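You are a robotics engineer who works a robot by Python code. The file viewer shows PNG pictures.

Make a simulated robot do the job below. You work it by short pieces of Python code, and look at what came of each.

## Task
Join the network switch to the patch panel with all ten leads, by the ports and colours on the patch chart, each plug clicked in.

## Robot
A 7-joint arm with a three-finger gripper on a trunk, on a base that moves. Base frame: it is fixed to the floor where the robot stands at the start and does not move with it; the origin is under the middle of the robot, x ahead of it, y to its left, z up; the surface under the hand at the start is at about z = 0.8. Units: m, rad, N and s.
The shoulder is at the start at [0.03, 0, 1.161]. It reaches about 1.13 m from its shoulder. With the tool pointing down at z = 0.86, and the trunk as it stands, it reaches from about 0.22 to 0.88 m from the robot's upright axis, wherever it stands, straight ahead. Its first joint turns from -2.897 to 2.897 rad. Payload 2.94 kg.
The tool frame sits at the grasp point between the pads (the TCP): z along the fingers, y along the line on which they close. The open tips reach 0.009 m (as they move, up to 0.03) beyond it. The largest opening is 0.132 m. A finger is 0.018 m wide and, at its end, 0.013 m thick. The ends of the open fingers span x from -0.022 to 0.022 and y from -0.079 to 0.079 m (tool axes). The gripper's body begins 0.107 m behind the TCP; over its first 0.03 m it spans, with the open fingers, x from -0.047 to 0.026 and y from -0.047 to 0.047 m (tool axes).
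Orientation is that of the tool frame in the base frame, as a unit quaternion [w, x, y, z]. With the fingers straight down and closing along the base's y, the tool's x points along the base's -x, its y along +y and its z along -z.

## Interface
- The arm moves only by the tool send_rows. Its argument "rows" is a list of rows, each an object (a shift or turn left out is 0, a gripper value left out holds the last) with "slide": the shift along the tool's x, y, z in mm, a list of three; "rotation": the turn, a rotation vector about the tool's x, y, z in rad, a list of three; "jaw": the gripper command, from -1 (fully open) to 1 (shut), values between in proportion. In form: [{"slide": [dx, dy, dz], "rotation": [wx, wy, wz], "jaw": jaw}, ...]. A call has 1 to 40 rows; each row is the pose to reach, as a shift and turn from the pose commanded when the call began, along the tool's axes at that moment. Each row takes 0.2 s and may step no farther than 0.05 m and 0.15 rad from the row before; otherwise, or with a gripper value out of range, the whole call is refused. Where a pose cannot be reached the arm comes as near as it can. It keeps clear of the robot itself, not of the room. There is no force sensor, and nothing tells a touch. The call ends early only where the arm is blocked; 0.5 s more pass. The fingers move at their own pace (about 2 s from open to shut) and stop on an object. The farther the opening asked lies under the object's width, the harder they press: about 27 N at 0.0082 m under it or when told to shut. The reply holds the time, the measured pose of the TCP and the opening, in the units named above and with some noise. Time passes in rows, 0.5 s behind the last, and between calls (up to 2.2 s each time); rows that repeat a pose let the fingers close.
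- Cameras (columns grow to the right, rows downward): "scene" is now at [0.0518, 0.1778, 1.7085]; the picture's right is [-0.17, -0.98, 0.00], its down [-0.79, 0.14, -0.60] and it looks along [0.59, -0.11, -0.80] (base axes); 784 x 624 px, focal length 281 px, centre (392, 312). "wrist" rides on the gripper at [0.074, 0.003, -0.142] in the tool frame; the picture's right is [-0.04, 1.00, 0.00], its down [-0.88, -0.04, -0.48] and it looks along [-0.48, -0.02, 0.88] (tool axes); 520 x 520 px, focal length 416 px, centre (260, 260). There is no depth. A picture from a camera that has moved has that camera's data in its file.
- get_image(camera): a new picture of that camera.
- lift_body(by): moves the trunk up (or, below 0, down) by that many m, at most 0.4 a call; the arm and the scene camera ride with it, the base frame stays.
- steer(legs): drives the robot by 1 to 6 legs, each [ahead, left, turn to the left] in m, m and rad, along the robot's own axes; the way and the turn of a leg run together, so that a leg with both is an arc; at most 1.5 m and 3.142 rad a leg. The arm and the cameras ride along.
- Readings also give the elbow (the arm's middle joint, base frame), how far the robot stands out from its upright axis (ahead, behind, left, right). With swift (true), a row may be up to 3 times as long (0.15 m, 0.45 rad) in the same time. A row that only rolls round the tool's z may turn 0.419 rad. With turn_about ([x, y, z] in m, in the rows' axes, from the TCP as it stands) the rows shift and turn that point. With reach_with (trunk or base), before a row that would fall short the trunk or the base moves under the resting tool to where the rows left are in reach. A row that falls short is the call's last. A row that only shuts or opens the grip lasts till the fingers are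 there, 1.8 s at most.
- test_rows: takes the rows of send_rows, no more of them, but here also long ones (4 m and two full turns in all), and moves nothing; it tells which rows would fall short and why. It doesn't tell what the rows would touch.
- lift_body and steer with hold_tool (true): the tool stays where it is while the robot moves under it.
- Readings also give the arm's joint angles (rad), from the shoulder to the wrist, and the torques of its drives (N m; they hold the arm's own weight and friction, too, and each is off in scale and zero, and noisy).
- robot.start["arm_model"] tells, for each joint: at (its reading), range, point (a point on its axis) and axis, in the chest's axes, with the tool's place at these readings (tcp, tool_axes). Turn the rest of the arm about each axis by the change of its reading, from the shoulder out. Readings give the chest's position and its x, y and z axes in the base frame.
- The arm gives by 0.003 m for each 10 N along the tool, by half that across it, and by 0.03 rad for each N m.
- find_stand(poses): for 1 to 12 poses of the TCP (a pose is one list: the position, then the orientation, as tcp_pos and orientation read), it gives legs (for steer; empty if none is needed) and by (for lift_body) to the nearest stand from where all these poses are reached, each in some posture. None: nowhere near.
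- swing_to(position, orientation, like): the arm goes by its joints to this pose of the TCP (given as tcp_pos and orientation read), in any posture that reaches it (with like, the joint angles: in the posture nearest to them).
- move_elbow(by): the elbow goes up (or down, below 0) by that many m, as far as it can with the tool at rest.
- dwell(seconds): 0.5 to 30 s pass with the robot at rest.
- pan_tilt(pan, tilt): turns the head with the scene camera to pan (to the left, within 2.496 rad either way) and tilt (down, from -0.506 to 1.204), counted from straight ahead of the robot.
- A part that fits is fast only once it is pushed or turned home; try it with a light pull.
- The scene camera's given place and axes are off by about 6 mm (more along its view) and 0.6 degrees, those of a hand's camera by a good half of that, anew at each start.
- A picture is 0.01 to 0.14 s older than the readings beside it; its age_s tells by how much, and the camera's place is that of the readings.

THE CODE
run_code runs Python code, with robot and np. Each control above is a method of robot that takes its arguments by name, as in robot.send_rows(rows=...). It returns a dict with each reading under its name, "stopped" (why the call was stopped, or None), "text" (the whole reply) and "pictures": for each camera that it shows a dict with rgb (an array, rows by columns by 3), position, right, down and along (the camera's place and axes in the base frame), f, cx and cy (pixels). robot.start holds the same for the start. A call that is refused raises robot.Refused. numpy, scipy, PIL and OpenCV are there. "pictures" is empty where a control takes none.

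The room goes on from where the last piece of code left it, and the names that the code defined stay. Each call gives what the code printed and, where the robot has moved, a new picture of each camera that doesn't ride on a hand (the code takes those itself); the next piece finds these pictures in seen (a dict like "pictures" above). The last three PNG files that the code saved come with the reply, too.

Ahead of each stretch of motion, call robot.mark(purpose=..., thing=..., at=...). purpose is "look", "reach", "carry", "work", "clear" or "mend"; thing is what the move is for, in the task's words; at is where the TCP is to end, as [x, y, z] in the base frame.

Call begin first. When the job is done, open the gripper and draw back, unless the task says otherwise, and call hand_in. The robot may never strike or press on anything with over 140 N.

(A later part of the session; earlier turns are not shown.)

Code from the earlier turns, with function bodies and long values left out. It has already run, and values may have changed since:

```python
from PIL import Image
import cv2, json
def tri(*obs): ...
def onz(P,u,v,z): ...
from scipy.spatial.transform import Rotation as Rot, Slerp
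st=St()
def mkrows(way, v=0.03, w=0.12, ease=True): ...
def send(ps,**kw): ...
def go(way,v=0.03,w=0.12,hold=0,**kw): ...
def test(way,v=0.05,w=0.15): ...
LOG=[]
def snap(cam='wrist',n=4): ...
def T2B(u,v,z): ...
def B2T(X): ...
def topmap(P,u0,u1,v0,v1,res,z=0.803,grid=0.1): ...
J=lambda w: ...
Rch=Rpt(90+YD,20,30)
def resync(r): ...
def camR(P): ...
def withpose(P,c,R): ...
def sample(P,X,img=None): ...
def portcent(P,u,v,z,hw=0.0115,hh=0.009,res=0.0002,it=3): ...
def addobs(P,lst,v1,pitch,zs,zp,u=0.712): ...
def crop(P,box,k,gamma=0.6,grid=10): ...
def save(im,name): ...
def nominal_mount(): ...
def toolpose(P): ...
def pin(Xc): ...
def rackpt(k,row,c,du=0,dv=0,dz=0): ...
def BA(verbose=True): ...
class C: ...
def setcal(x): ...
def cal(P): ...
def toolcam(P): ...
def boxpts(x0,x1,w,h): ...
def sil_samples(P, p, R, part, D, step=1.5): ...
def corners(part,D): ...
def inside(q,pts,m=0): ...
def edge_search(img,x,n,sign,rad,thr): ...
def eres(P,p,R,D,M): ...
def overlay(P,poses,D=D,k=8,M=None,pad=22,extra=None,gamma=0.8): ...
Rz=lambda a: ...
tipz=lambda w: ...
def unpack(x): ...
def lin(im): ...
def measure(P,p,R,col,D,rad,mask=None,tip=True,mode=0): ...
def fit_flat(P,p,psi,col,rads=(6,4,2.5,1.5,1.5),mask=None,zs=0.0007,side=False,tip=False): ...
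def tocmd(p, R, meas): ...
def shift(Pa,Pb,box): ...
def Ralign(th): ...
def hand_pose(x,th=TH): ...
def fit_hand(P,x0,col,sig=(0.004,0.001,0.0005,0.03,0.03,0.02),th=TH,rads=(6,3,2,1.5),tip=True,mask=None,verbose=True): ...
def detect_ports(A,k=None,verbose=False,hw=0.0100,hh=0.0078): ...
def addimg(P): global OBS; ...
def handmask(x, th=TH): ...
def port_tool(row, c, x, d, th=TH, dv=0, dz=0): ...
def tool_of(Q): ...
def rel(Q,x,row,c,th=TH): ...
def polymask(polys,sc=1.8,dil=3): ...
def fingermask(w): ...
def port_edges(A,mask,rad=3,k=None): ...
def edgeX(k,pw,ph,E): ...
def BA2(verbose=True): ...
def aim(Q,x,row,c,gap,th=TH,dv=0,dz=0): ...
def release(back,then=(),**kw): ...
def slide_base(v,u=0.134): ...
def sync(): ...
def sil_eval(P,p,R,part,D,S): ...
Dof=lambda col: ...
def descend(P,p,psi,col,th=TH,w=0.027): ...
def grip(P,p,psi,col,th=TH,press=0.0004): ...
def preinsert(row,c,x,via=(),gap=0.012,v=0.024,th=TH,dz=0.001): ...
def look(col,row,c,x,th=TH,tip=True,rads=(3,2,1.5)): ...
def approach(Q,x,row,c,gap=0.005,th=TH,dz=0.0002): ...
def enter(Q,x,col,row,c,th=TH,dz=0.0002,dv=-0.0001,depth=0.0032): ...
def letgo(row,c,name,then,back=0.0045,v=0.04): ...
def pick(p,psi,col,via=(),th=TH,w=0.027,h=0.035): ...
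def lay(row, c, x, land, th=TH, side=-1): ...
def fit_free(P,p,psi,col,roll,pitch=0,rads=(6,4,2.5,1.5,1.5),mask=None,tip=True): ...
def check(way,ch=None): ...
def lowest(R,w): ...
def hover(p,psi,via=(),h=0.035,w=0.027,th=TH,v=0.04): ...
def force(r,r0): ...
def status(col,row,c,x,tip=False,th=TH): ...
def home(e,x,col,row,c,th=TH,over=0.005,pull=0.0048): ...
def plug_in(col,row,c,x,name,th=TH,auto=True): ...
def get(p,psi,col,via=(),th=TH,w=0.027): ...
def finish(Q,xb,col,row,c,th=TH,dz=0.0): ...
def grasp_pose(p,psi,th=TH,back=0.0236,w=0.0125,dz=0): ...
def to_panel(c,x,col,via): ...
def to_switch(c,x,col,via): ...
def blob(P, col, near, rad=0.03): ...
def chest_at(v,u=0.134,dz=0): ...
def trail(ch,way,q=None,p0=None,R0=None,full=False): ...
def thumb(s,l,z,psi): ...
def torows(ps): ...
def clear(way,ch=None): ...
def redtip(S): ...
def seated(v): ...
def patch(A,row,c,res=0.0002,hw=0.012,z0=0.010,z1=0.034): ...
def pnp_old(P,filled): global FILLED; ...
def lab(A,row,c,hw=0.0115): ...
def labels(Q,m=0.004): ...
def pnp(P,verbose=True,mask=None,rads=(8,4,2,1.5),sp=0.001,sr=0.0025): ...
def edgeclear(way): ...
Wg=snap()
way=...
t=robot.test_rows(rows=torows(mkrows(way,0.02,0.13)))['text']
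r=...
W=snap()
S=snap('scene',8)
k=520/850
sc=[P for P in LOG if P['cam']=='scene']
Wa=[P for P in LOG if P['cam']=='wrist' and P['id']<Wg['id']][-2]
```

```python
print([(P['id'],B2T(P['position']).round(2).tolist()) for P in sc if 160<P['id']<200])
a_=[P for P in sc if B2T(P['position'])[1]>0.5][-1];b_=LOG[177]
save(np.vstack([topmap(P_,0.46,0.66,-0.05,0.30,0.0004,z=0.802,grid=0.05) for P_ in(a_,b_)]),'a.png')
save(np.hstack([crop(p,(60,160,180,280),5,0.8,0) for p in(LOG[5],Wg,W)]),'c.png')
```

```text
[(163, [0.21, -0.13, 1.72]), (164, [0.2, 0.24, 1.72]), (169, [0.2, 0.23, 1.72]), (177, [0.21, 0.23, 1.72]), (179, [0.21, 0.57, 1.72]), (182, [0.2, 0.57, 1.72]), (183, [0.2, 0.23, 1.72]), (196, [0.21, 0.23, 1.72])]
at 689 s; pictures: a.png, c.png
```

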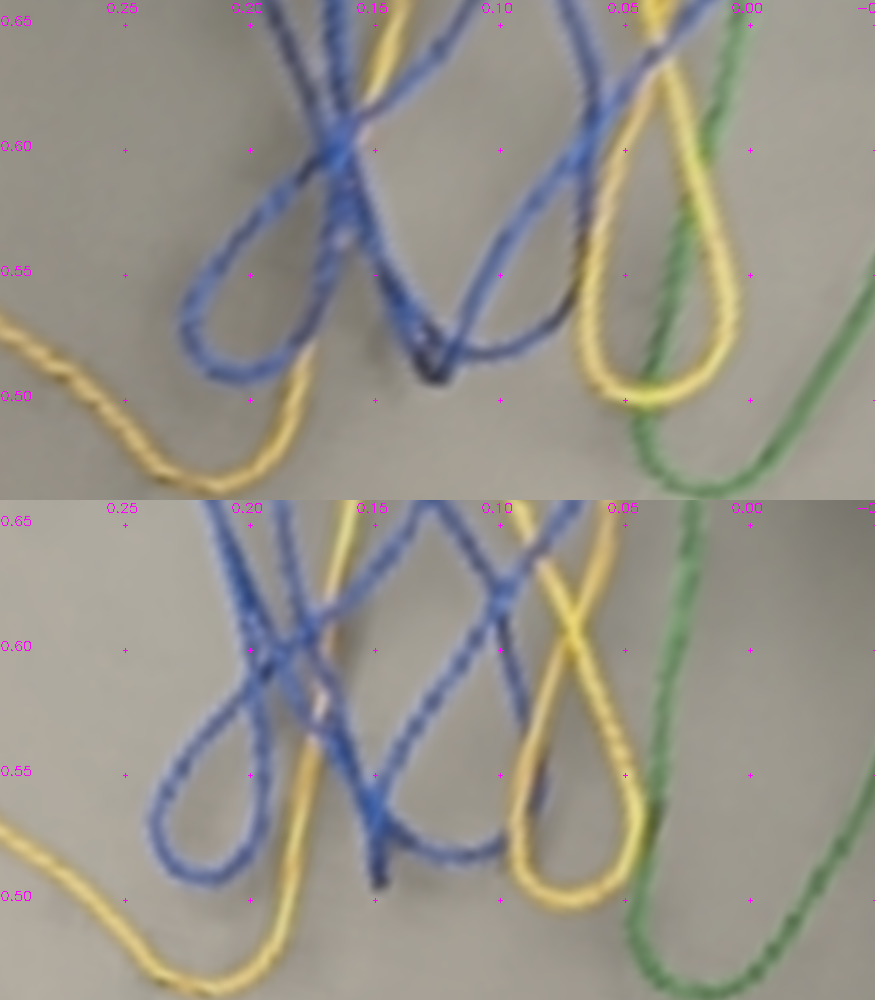

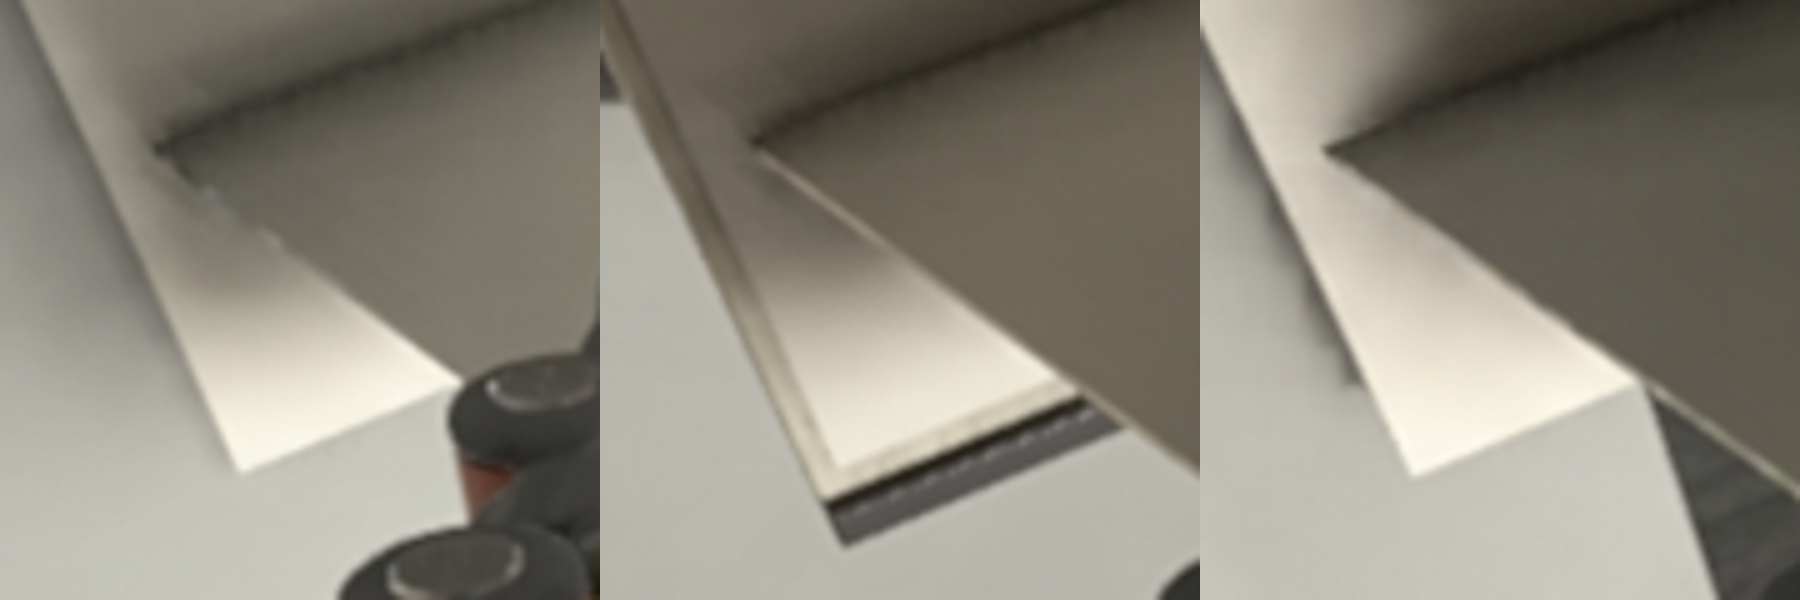

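```python
A5=cal(LOG[5]);print('rib tip',B2T(onz(A5,91.5,190,0.804)),'corner',B2T(onz(A5,108.6,254.6,0.804)))
Rlev=Rot.from_rotvec(T2B(0,1,0)*0.029).as_matrix()@Rch
W0_=W;r0=W['r']
way=[(T2B(0.428,0.1177,1.076),Rlev,None,0.008),(T2B(0.44,0.1177,1.0708),Rlev,None,0.006),(T2B(0.505,0.1177,1.0708),Rlev,None,0.009)]
test(way+[(T2B(0.5763,0.1177,1.066),Rlev)])
r=go(way);W=snap();S=snap('scene',8);print(B2T(r['tcp_pos']),r['joint torques'])
save(np.hstack([cv2.resize(W['rgb'],(850,850),interpolation=cv2.INTER_CUBIC),cv2.resize(S['rgb'][230:480,270:520],(850,850),interpolation=cv2.INTER_CUBIC)]),'a.png')
save(np.hstack([crop(p,(60,160,180,280),5,0.8,0) for p in(Wg,W0_,W)]),'c.png')
```

```text
rib tip [0.63371374 0.24439651 0.804     ] corner [0.6442909  0.32786144 0.804     ]
every row is in reach
t 691.5 tcp [0.491, 0.1672, 1.0711] err mm [ 0.3 -0.3  0.3] rot [ 0.002  0.001 -0.005] grip 0.0031 stop None
[0.50523919 0.11734649 1.0711    ] [0.18, -27.33, -21.67, -12.26, 0.88, 2.0, -0.01]
at 692 s; pictures: scene, a.png, c.png
```

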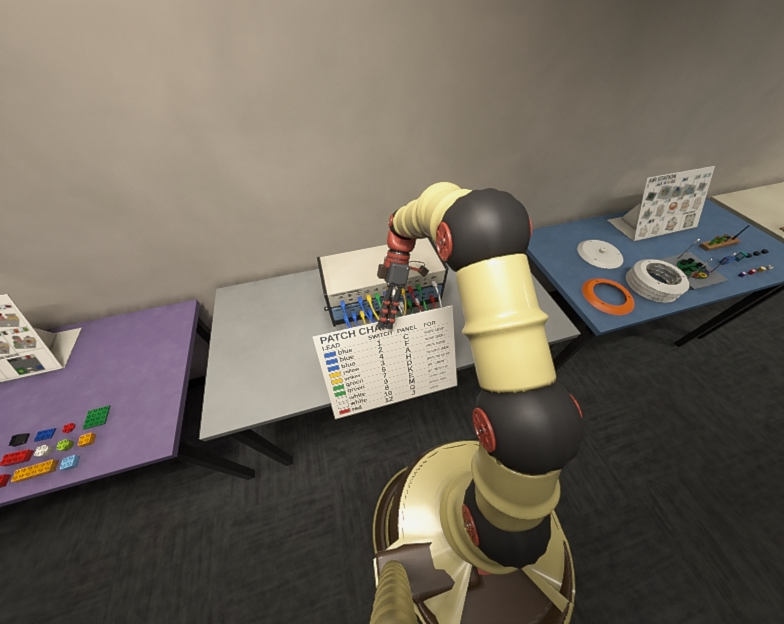

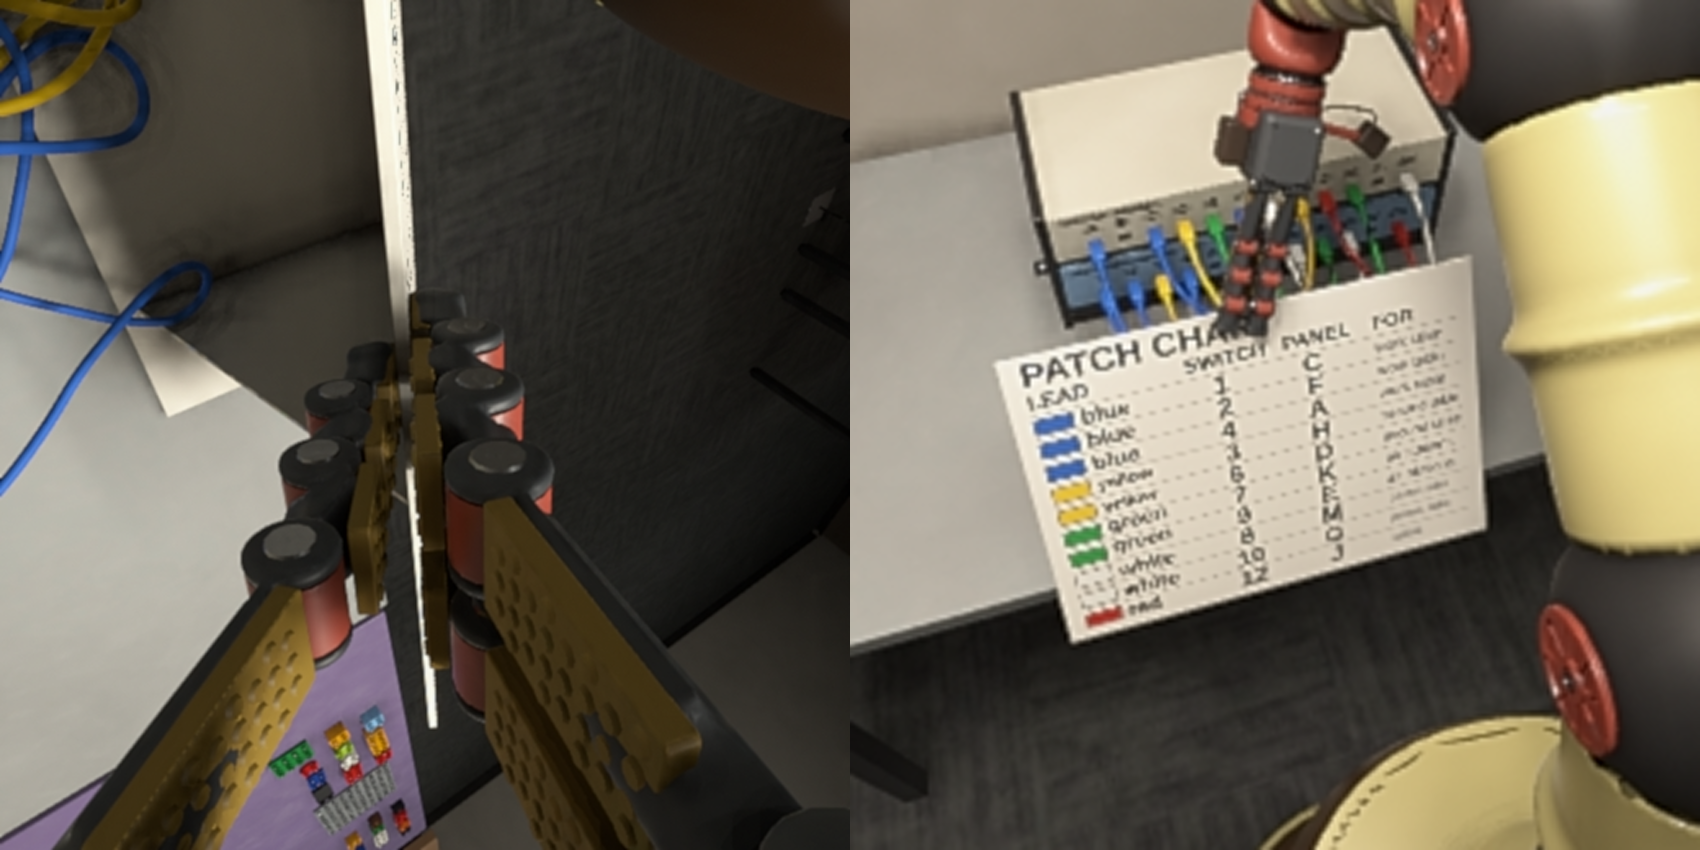

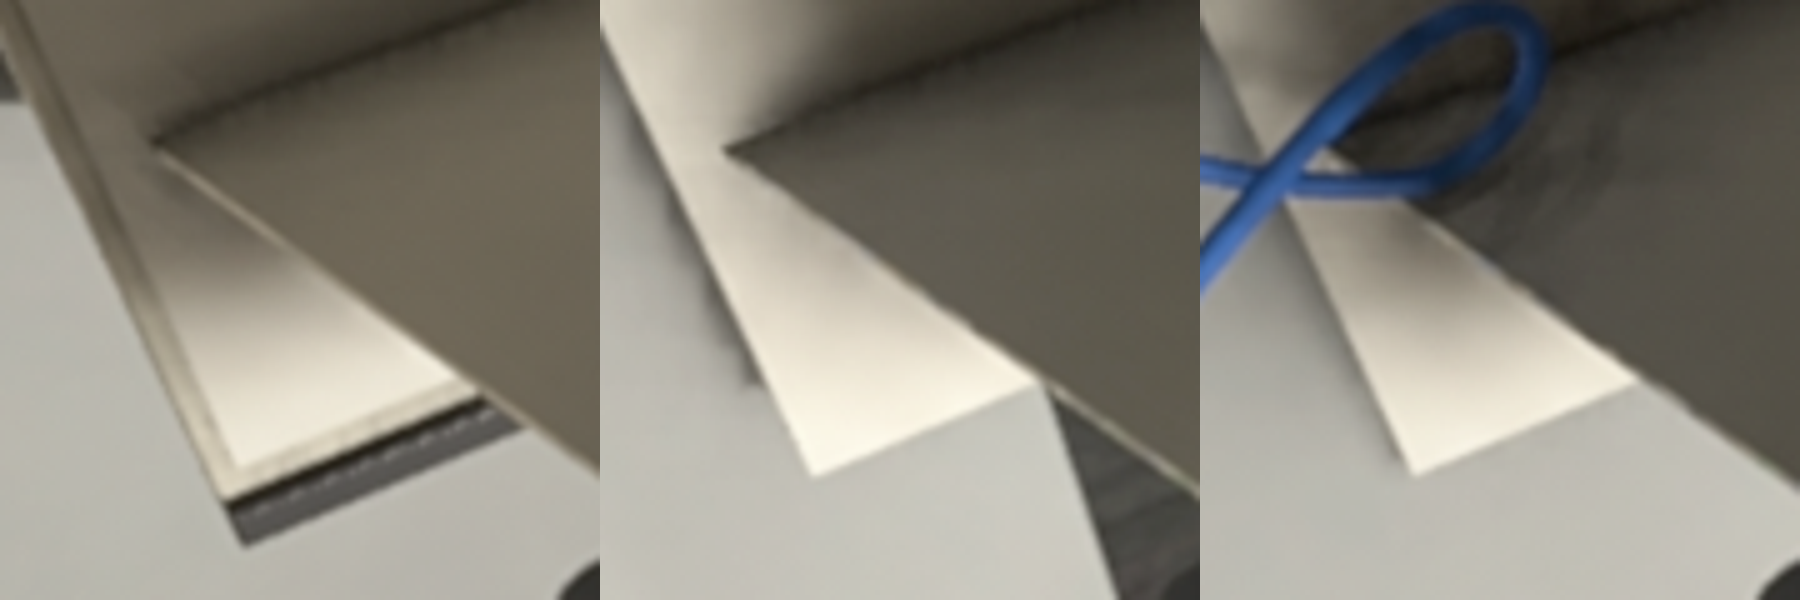

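```python
print(B2T(st.p) if True else None, st.p)
Pw=snap('wrist',2); Ps=snap('scene',2)
save(Pw['rgb'],'w.png'); save(Ps['rgb'],'s.png')
```

```text
[0.505  0.1177 1.0708] [0.49072671 0.16752787 1.0708    ]
at 692 s; pictures: w.png, s.png
```

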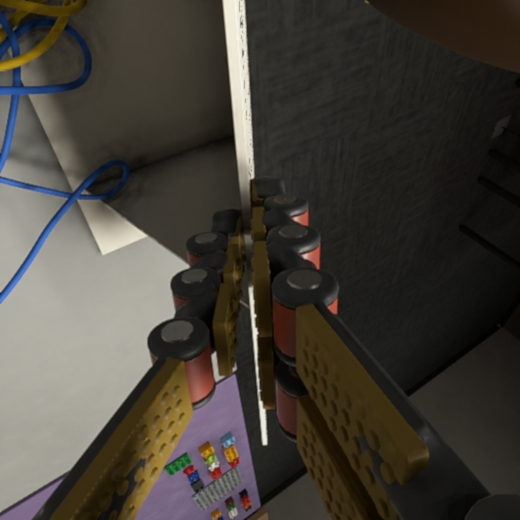

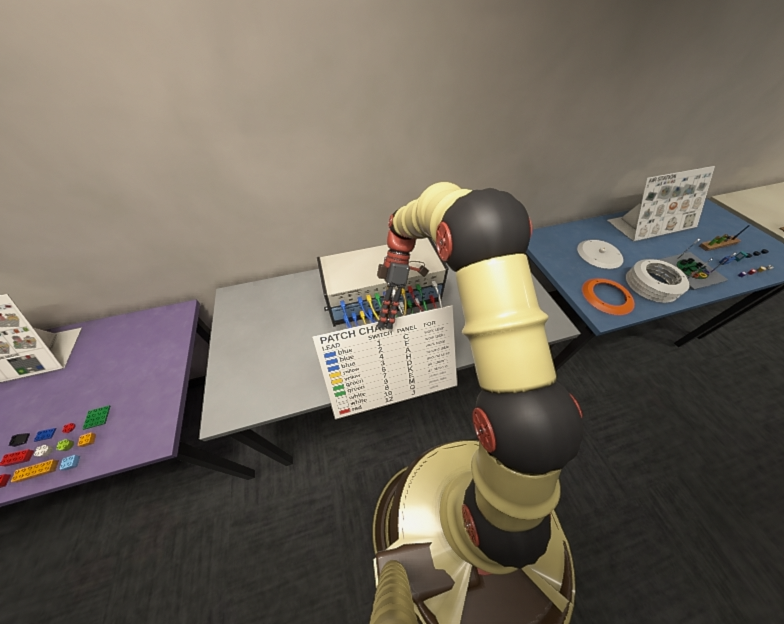

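```python
robot.mark(purpose='carry',thing='patch chart',at=list(map(float,T2B(0.5763,0.1177,1.0655))))
r=go([(T2B(0.545,0.1177,1.0708),Rlev,None,0.009)])
Pw=snap('wrist',3); Ps=snap('scene',3)
save(crop(Pw,(0,0,300,300),3,0.8,0),'w.png'); save(crop(Ps,(290,230,490,430),4,0.8,0),'s.png')
print(r['joint_torques'] if 'joint_torques' in r else r.keys())
```

```text
t 693.0 tcp [0.5302, 0.1706, 1.0697] err mm [-0.3 -0.9 -1.1] rot [ 0.002  0.    -0.002] grip 0.0031 stop None
dict_keys(['stopped', 'text', 't', 'tcp_pos', 'orientation', 'grip_width', 'joint angles', 'joint torques', 'elbow', "joints allow a turn about the tool's z of", 'trunk travel left (down, up)', 'robot x, y, heading', 'stands out', 'chest position', 'chest axes', 'head pan, tilt', 'pictures'])
at 693 s; pictures: scene, w.png, s.png
```

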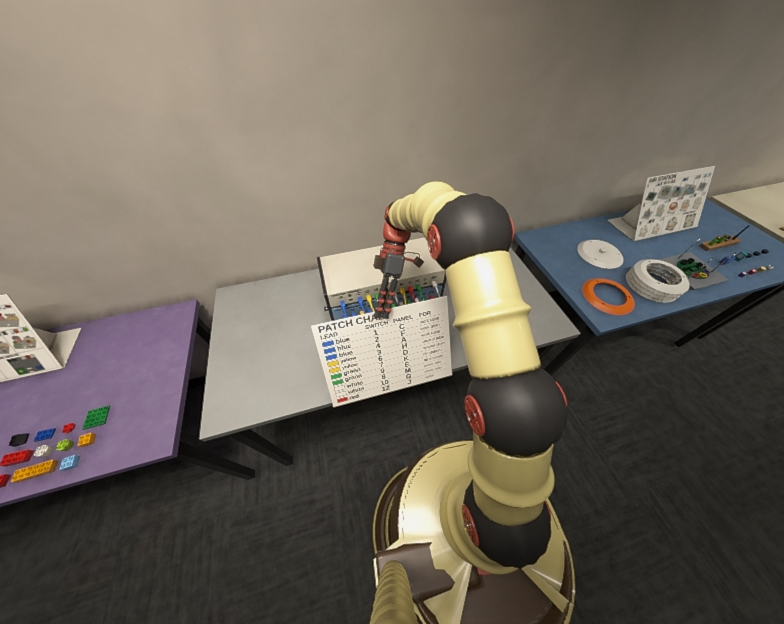

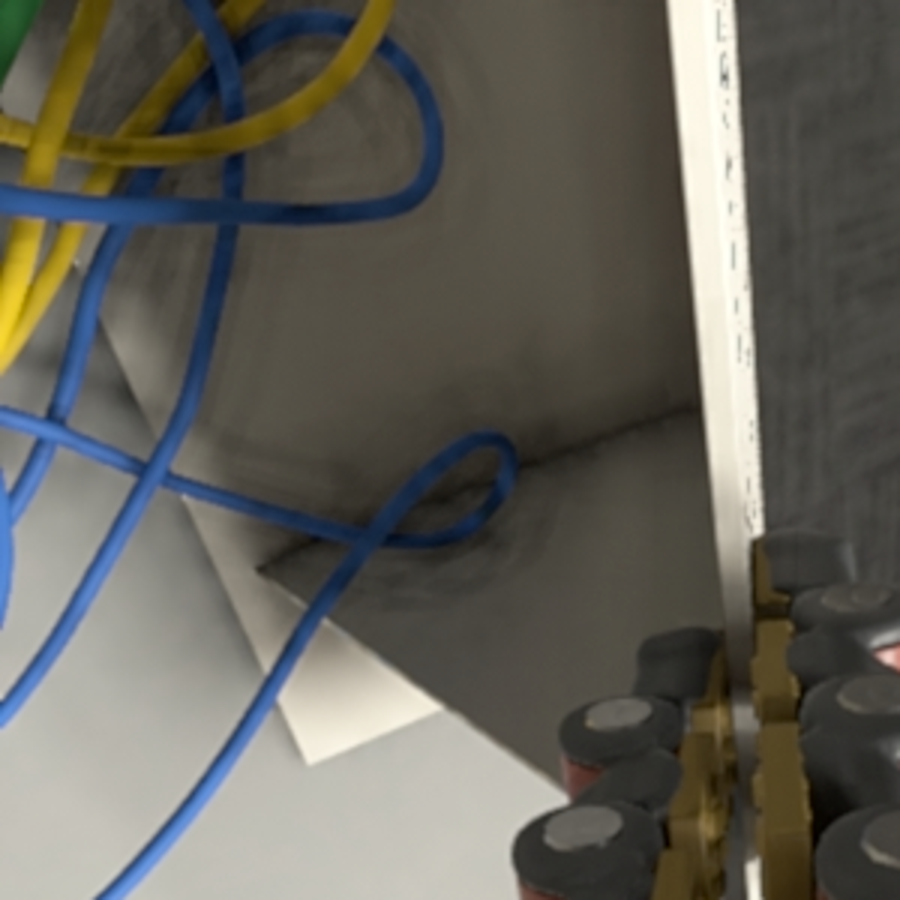

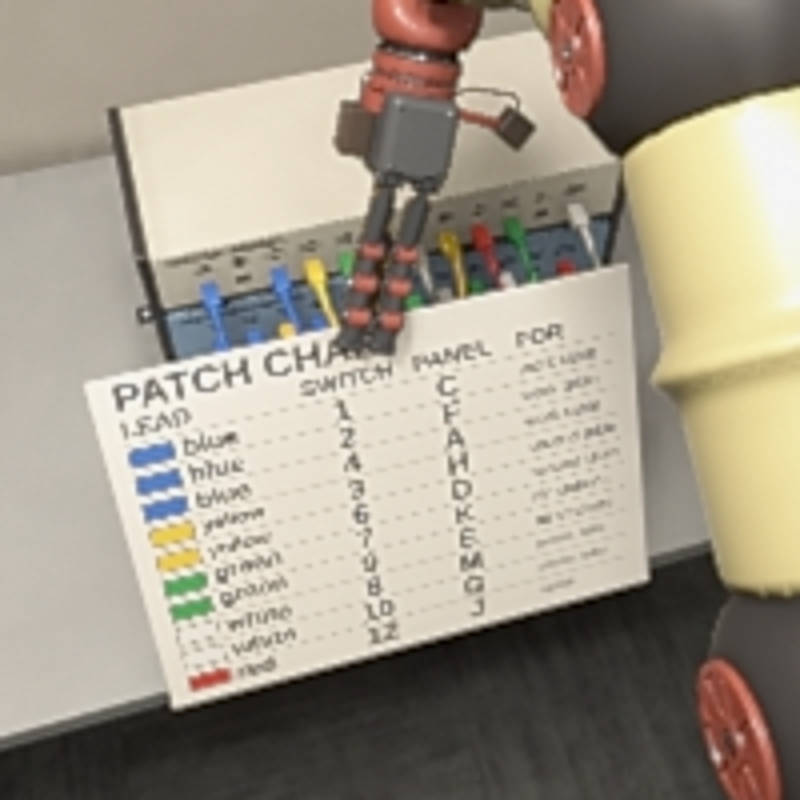

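```python
r=go([(T2B(0.5763,0.1177,1.0708),Rlev,None,0.008),(T2B(0.5763,0.1177,1.0655),Rlev,None,0.003)])
Pw=snap('wrist',3); Ps=snap('scene',3)
save(Pw['rgb'],'w0.png');save(crop(Pw,(0,0,300,300),3,0.8,0),'w.png'); save(crop(Ps,(290,230,490,430),4,0.8,0),'s.png')
print(r['joint torques'], B2T(np.array(r['tcp_pos'])))
```

```text
t 694.4 tcp [0.5622, 0.1753, 1.0677] err mm [0.5 0.7 2.2] rot [-0.003  0.    -0.001] grip 0.0031 stop None
[1.55, -28.0, -21.15, -11.44, 0.01, 0.34, -0.01] [0.57689214 0.11829788 1.0677    ]
at 694 s; pictures: scene, w0.png, w.png, s.png
```

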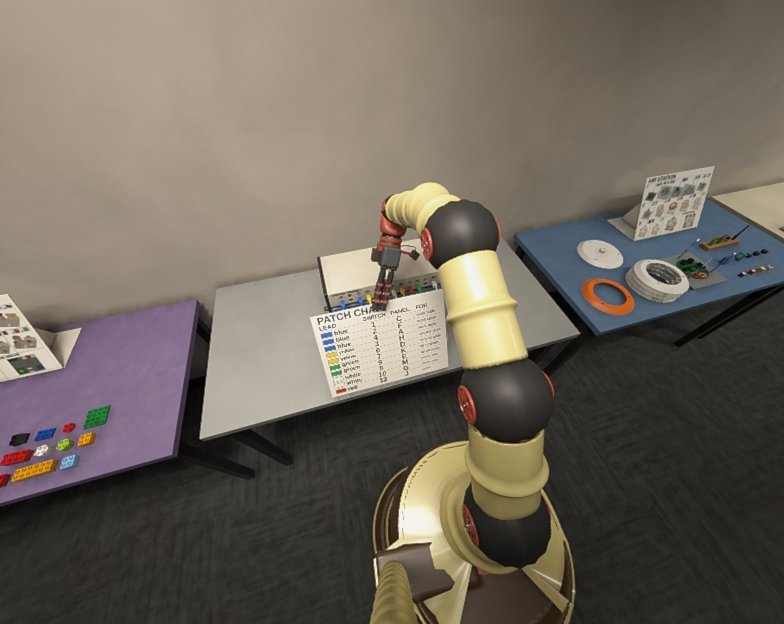

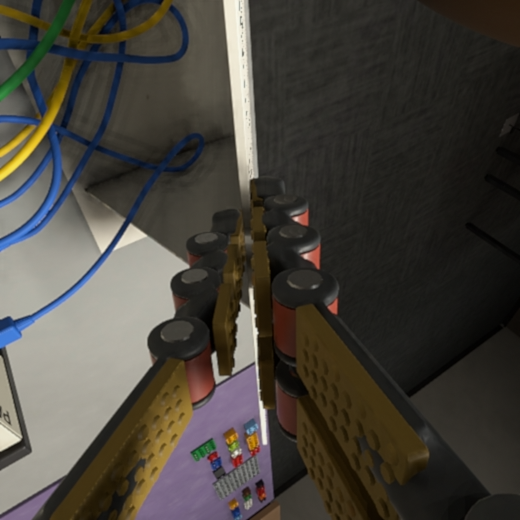

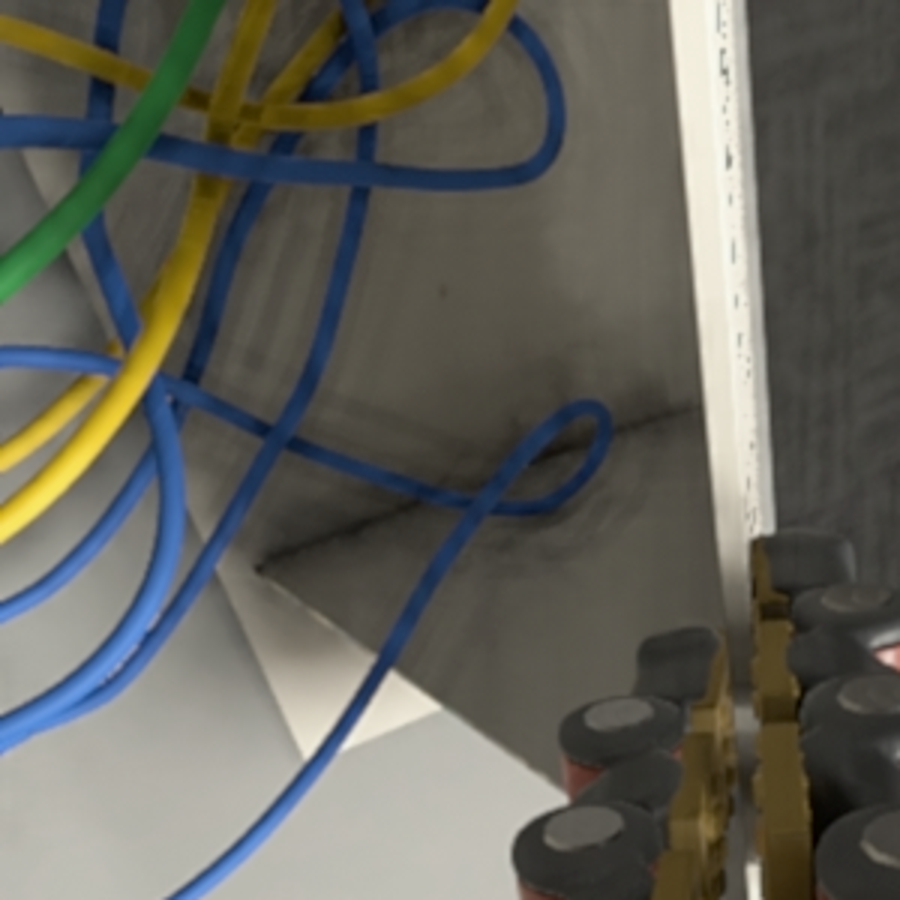

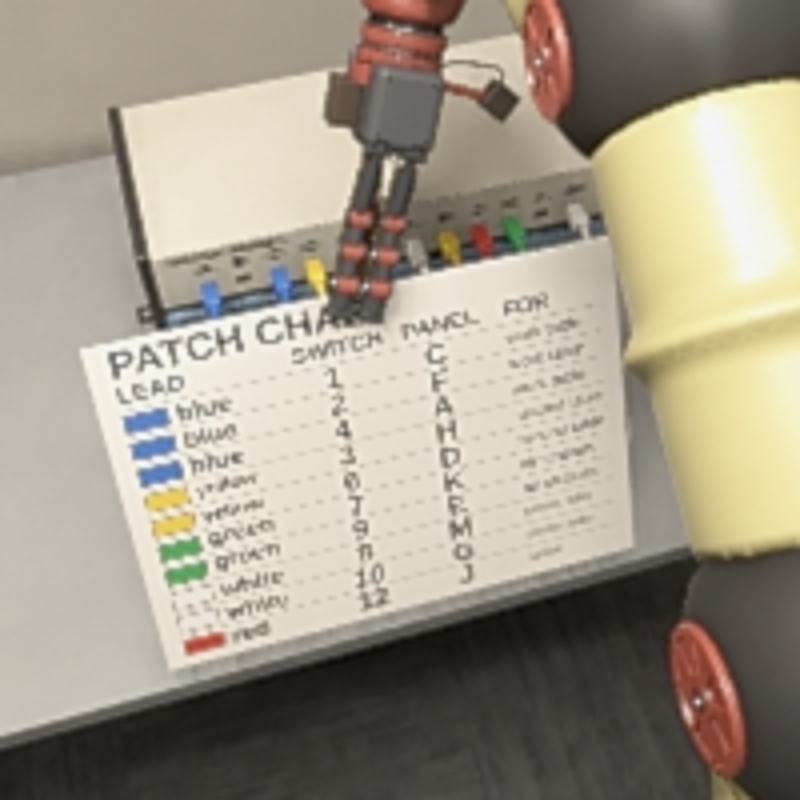

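```python
pc=T2B(0.5763,0.1177,1.0655)
pclear=T2B(0.50,-0.02,1.22)
robot.mark(purpose='clear',thing='patch chart',at=list(map(float,pclear)))
r=send([(st.p.copy(),st.R.copy(),J(0.016))]*2)
Pw=snap('wrist',3); Ps=snap('scene',3)
save(Pw['rgb'],'w0.png'); save(crop(Ps,(290,230,490,430),4,0.8,0),'s.png')
print(r['joint torques'], B2T(np.array(r['tcp_pos'])))
```

```text
t 695.6 tcp [0.5626, 0.1732, 1.0636] err mm [ 0.9 -1.4 -1.9] rot [-0.004  0.004  0.   ] grip 0.0159 stop None
[-0.56, -30.76, -22.85, -12.47, 0.49, 1.57, 0.09] [0.57708049 0.11616844 1.0636    ]
at 696 s; pictures: scene, w0.png, s.png
```

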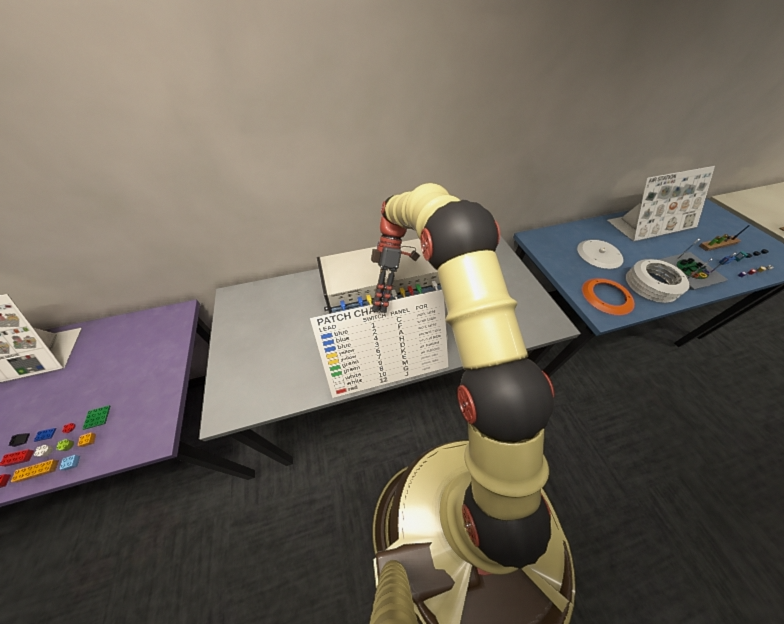

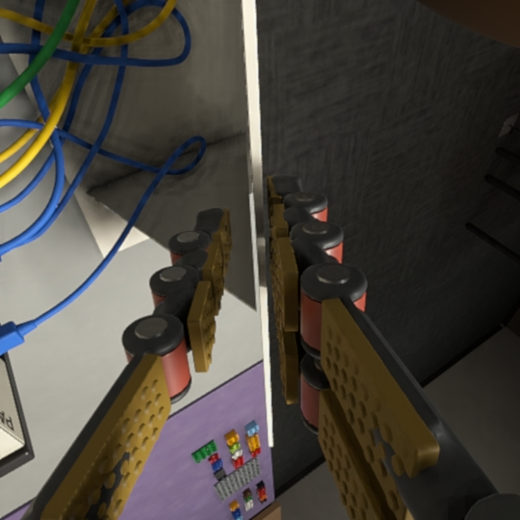

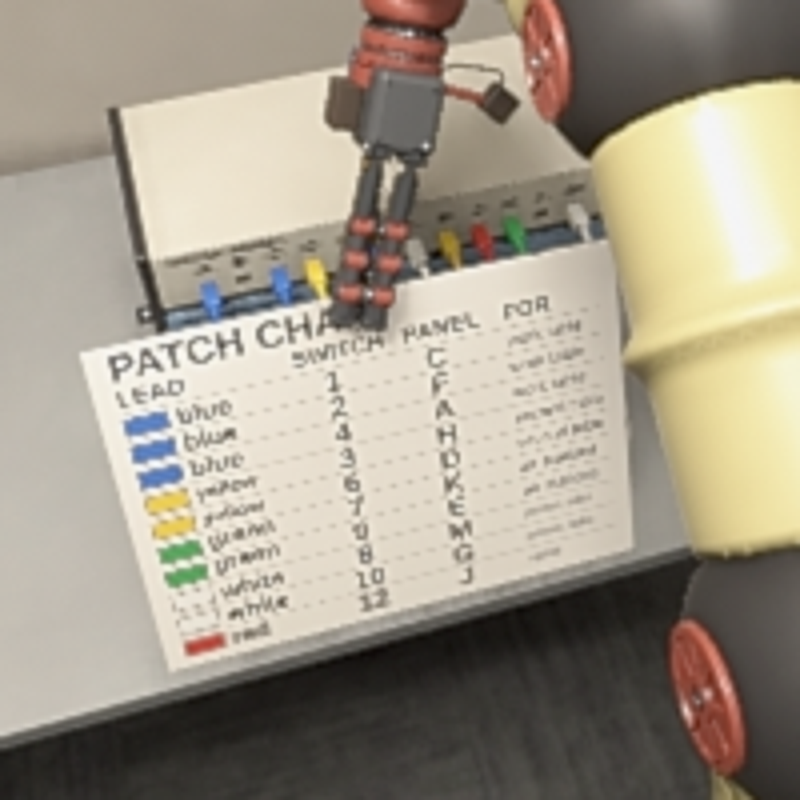

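```python
r=send([(st.p.copy(),st.R.copy(),J(0.045))])
Pw2=snap('wrist',3); Ps2=snap('scene',3)
save(Pw2['rgb'],'w0.png'); save(crop(Ps2,(290,230,490,430),4,0.8,0),'s.png')
print(r['joint torques'], B2T(np.array(r['tcp_pos'])))
print(Rlev)
test([(st.p-Rlev[:,2]*0.06,Rlev,None),(pclear,Rlev,None)])
```

```text
t 696.8 tcp [0.563, 0.1735, 1.0636] err mm [ 1.3 -1.1 -1.9] rot [-0.005  0.004 -0.001] grip 0.0448 stop None
[0.21, -30.77, -22.3, -11.66, 0.61, 1.44, 0.07] [0.57750844 0.11642701 1.0636    ]
[[-0.0848171  -0.84691103 -0.52492644]
 [-0.95292084 -0.08497454  0.29106908]
 [-0.29111499  0.52490098 -0.79983187]]
every row is in reach
at 697 s; pictures: scene, w0.png, s.png
```

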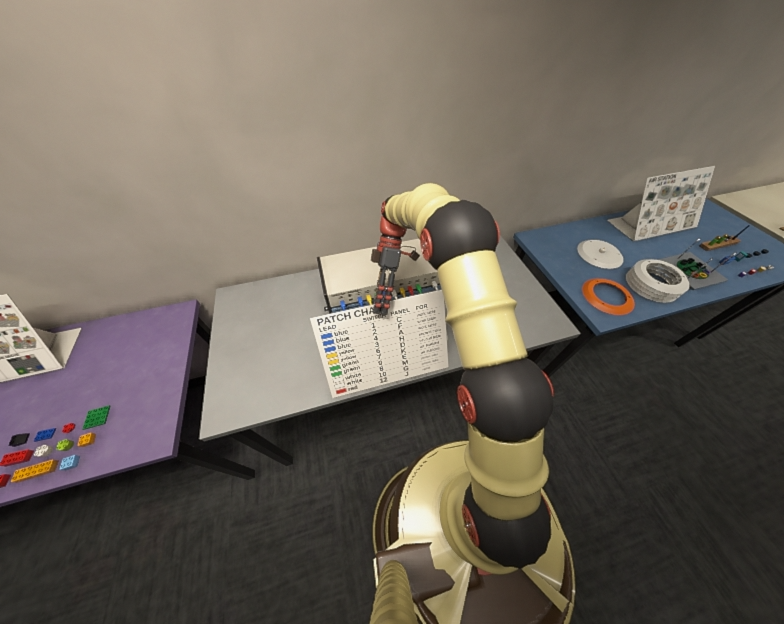

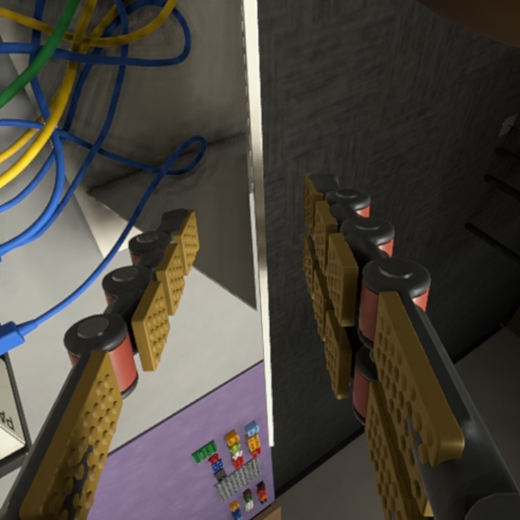

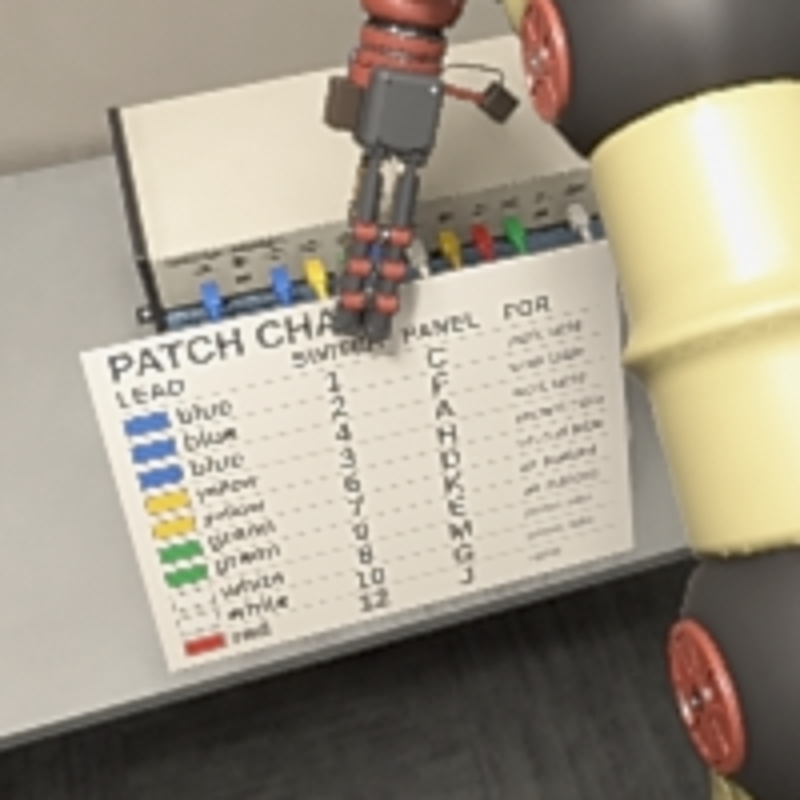

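```python
import numbers
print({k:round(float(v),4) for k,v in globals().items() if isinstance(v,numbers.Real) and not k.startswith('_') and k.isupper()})
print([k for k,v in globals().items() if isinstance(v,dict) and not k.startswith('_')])
from scipy.spatial.transform import Rotation as Rot
ca=np.array([-0.48,-0.02,0.88]); ca/=np.linalg.norm(ca); cp=np.array([0.074,0.003,-0.142])
def aimR(campos,tgt,R0):
    d=tgt-campos; d/=np.linalg.norm(d); a=R0@ca
    ax=np.cross(a,d); ang=np.arctan2(np.linalg.norm(ax),a@d)
    R=Rot.from_rotvec(ax/np.linalg.norm(ax)*ang).as_matrix()@R0
    return campos-R@cp,R,ang
for cpos in [(0.585,0.08,1.33),(0.585,0.05,1.35),(0.58,0.02,1.34)]:
    p,R,ang=aimR(T2B(*cpos),T2B(0.69,0.13,0.92),Rlev)
    print(cpos,B2T(p),ang,R.round(2))
    test([(st.p-Rlev[:,2]*0.06,Rlev,None),(p,R,None)])
```

```text
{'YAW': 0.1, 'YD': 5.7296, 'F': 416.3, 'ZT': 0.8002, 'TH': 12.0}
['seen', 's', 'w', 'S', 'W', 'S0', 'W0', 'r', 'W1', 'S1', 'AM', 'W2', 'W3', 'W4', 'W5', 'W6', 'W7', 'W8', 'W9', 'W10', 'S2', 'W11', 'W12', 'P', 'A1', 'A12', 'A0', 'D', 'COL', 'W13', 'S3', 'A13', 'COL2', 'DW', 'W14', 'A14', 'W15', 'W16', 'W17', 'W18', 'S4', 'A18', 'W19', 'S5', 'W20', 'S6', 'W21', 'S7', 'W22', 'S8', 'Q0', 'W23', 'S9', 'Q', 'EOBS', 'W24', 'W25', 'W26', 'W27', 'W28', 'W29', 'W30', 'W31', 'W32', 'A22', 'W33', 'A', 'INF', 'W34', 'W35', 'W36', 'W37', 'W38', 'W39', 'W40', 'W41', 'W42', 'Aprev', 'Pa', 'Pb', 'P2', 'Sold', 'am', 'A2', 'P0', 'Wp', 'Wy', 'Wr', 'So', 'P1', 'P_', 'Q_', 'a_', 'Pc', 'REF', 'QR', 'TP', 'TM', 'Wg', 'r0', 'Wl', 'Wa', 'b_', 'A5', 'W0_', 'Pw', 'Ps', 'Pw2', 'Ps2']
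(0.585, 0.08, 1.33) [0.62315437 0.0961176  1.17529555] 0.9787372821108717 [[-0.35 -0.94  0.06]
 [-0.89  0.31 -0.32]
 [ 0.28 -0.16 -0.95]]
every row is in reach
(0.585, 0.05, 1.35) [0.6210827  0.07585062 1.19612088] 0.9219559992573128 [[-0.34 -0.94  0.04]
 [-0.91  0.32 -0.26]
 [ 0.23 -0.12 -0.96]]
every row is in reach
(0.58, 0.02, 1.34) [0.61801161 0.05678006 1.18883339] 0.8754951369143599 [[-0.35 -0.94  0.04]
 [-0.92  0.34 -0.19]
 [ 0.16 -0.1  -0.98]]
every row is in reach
at 697 s; pictures: scene
```

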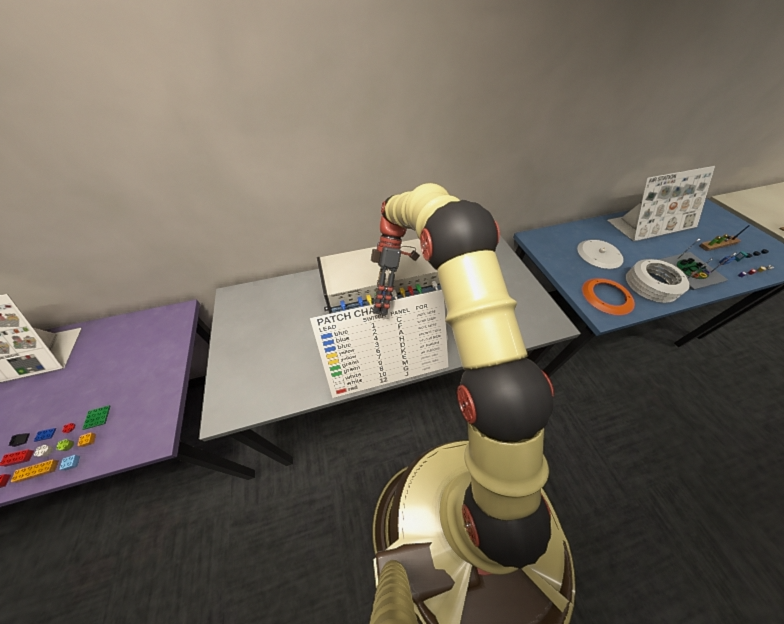

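```python
p,R,ang=aimR(T2B(0.50,0.03,1.37),T2B(0.69,0.12,0.92),Rlev)
print(B2T(p),ang)
way=[(st.p-Rlev[:,2]*0.075,Rlev,J(0.05),0.025),(p,R,-1.0,0.03)]
test(way)
robot.mark(purpose='clear',thing='patch chart',at=list(map(float,p)))
r=go(way,0.03,0.12)
Pw3=snap('wrist',6); Ps3=snap('scene',6)
save(crop(Pw3,(0,0,520,520),2,0.8,0),'w0.png'); save(crop(Ps3,(290,230,490,430),4,0.8,0),'s.png')
```

```text
[0.55986507 0.05653665 1.22384604] 1.0134568229897523
every row is in reach
t 699.7 tcp [0.5518, 0.1115, 1.2226] err mm [ 0.4 -0.6 -1.2] rot [-0.003 -0.001  0.002] grip 0.1321 stop None
at 700 s; pictures: scene, w0.png, s.png
```

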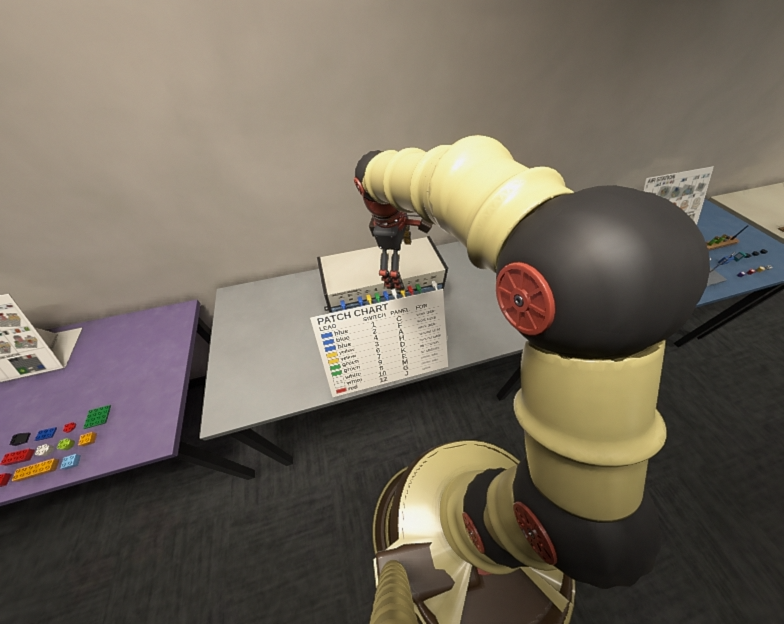

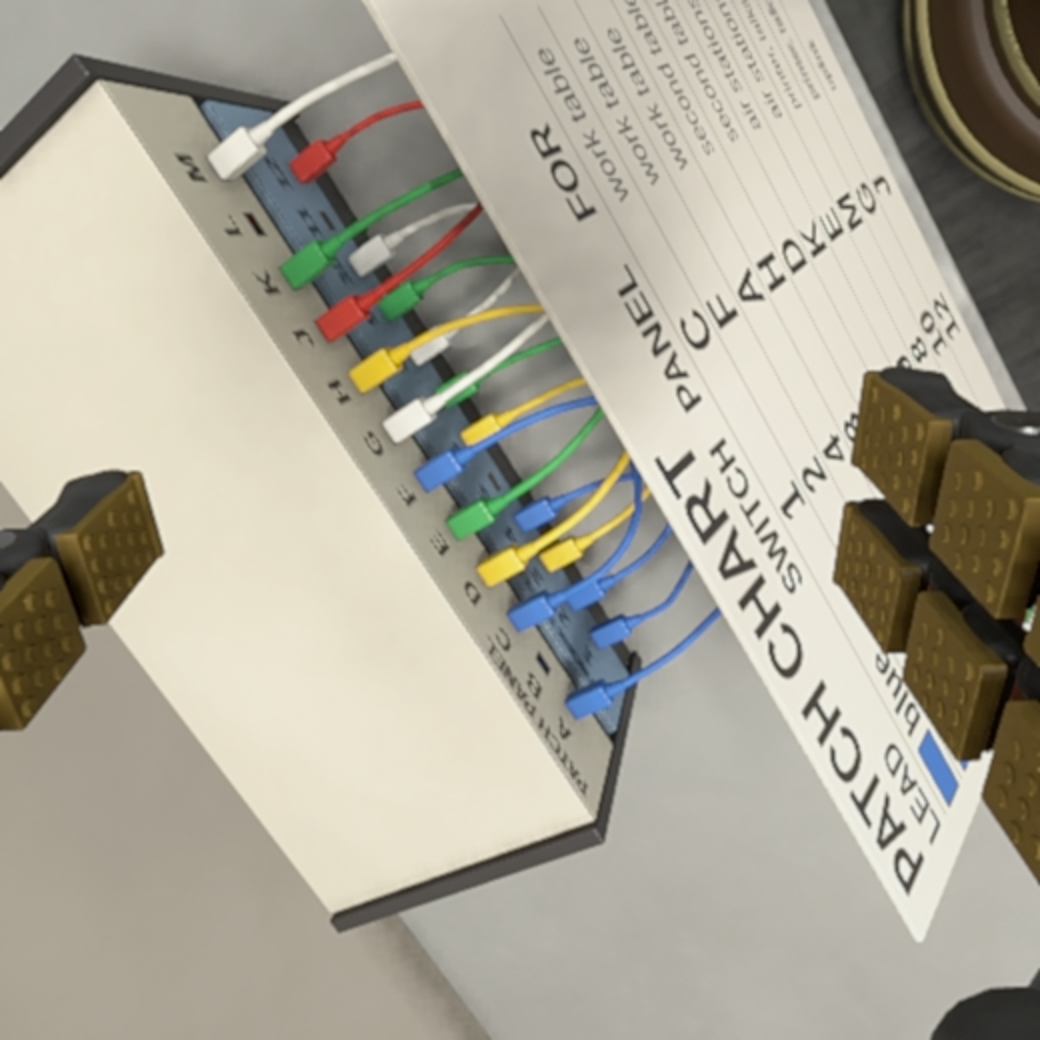

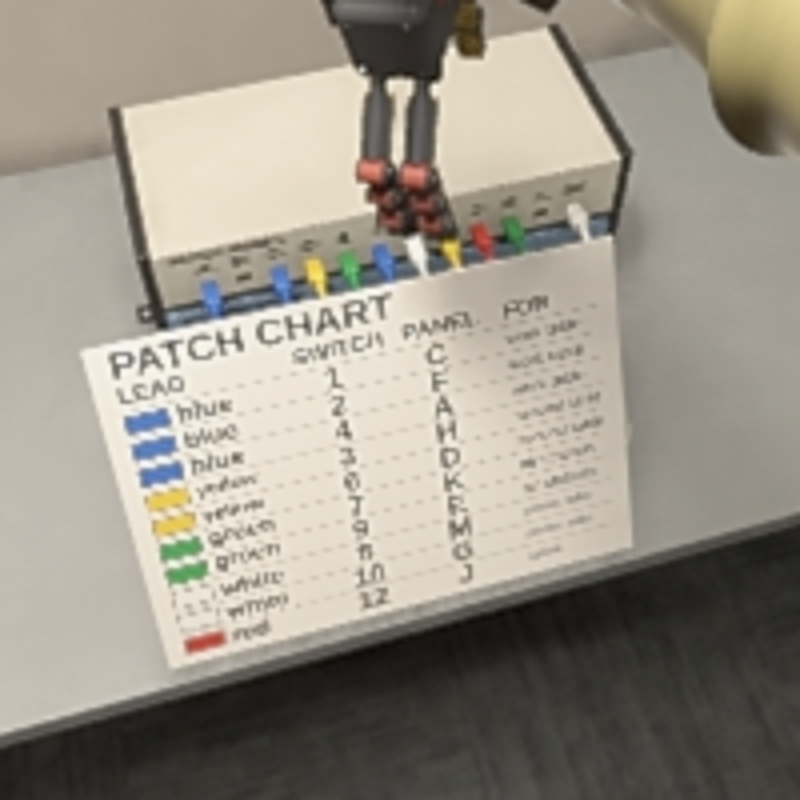

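```python
P0_=LOG[0]
def ray(P,px):
    d=np.array(P['along'])+np.array(P['right'])*(px[0]-P['cx'])/P['f']+np.array(P['down'])*(px[1]-P['cy'])/P['f']
    return np.array(P['position']),d
def onz(P,px,z):
    o,d=ray(P,px); return B2T(o+d*(z-o[2])/d[2])
now={'tl':((290+81/4,230+353/4),1.069),'tr':((290+611/4,230+238/4),1.069),'bl':((290+171/4,230+672/4),0.803),'br':((290+633/4,230+547/4),0.803)}
for k,(px,z) in now.items(): print(k,onz(Ps3,px,z).round(3))
print(P0_['position'],P0_['rgb'].shape)
# where the chart's corners would be in the first picture
def pj(P,X):
    d=X-np.array(P['position']); return np.array([P['cx']+P['f']*(d@P['right'])/(d@P['along']),P['cy']+P['f']*(d@P['down'])/(d@P['along'])])
pts=np.array([pj(P0_,T2B(*onz(Ps3,px,z))) for px,z in now.values()]); print(pts)
x0,y0=(pts.min(0)-40).astype(int); x1,y1=(pts.max(0)+40).astype(int)
im=crop(P0_,(x0,y0,x1,y1),4,0.8,0).copy()
for q in pts: cv2.circle(im,(int((q[0]-x0)*4),int((q[1]-y0)*4)),4,(255,0,255),-1)
save(im,'first.png'); print(x0,y0)
big=crop(Pw3,(60,20,380,400),3,0.8,0)
save(np.array(Image.fromarray(big).rotate(-122,Image.BICUBIC,expand=False)),'plugs.png')
```

```text
tl [0.568 0.328 1.069]
tr [ 0.564 -0.088  1.069]
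bl [0.421 0.33  0.803]
br [ 0.419 -0.092  0.803]
[0.0518 0.1778 1.7085] (624, 784, 3)
[[287.65594932 324.45685398]
 [430.36131726 294.31507817]
 [314.26592527 407.8823743 ]
 [437.52047353 375.21635119]]
247 254
at 700 s; pictures: first.png, plugs.png
```

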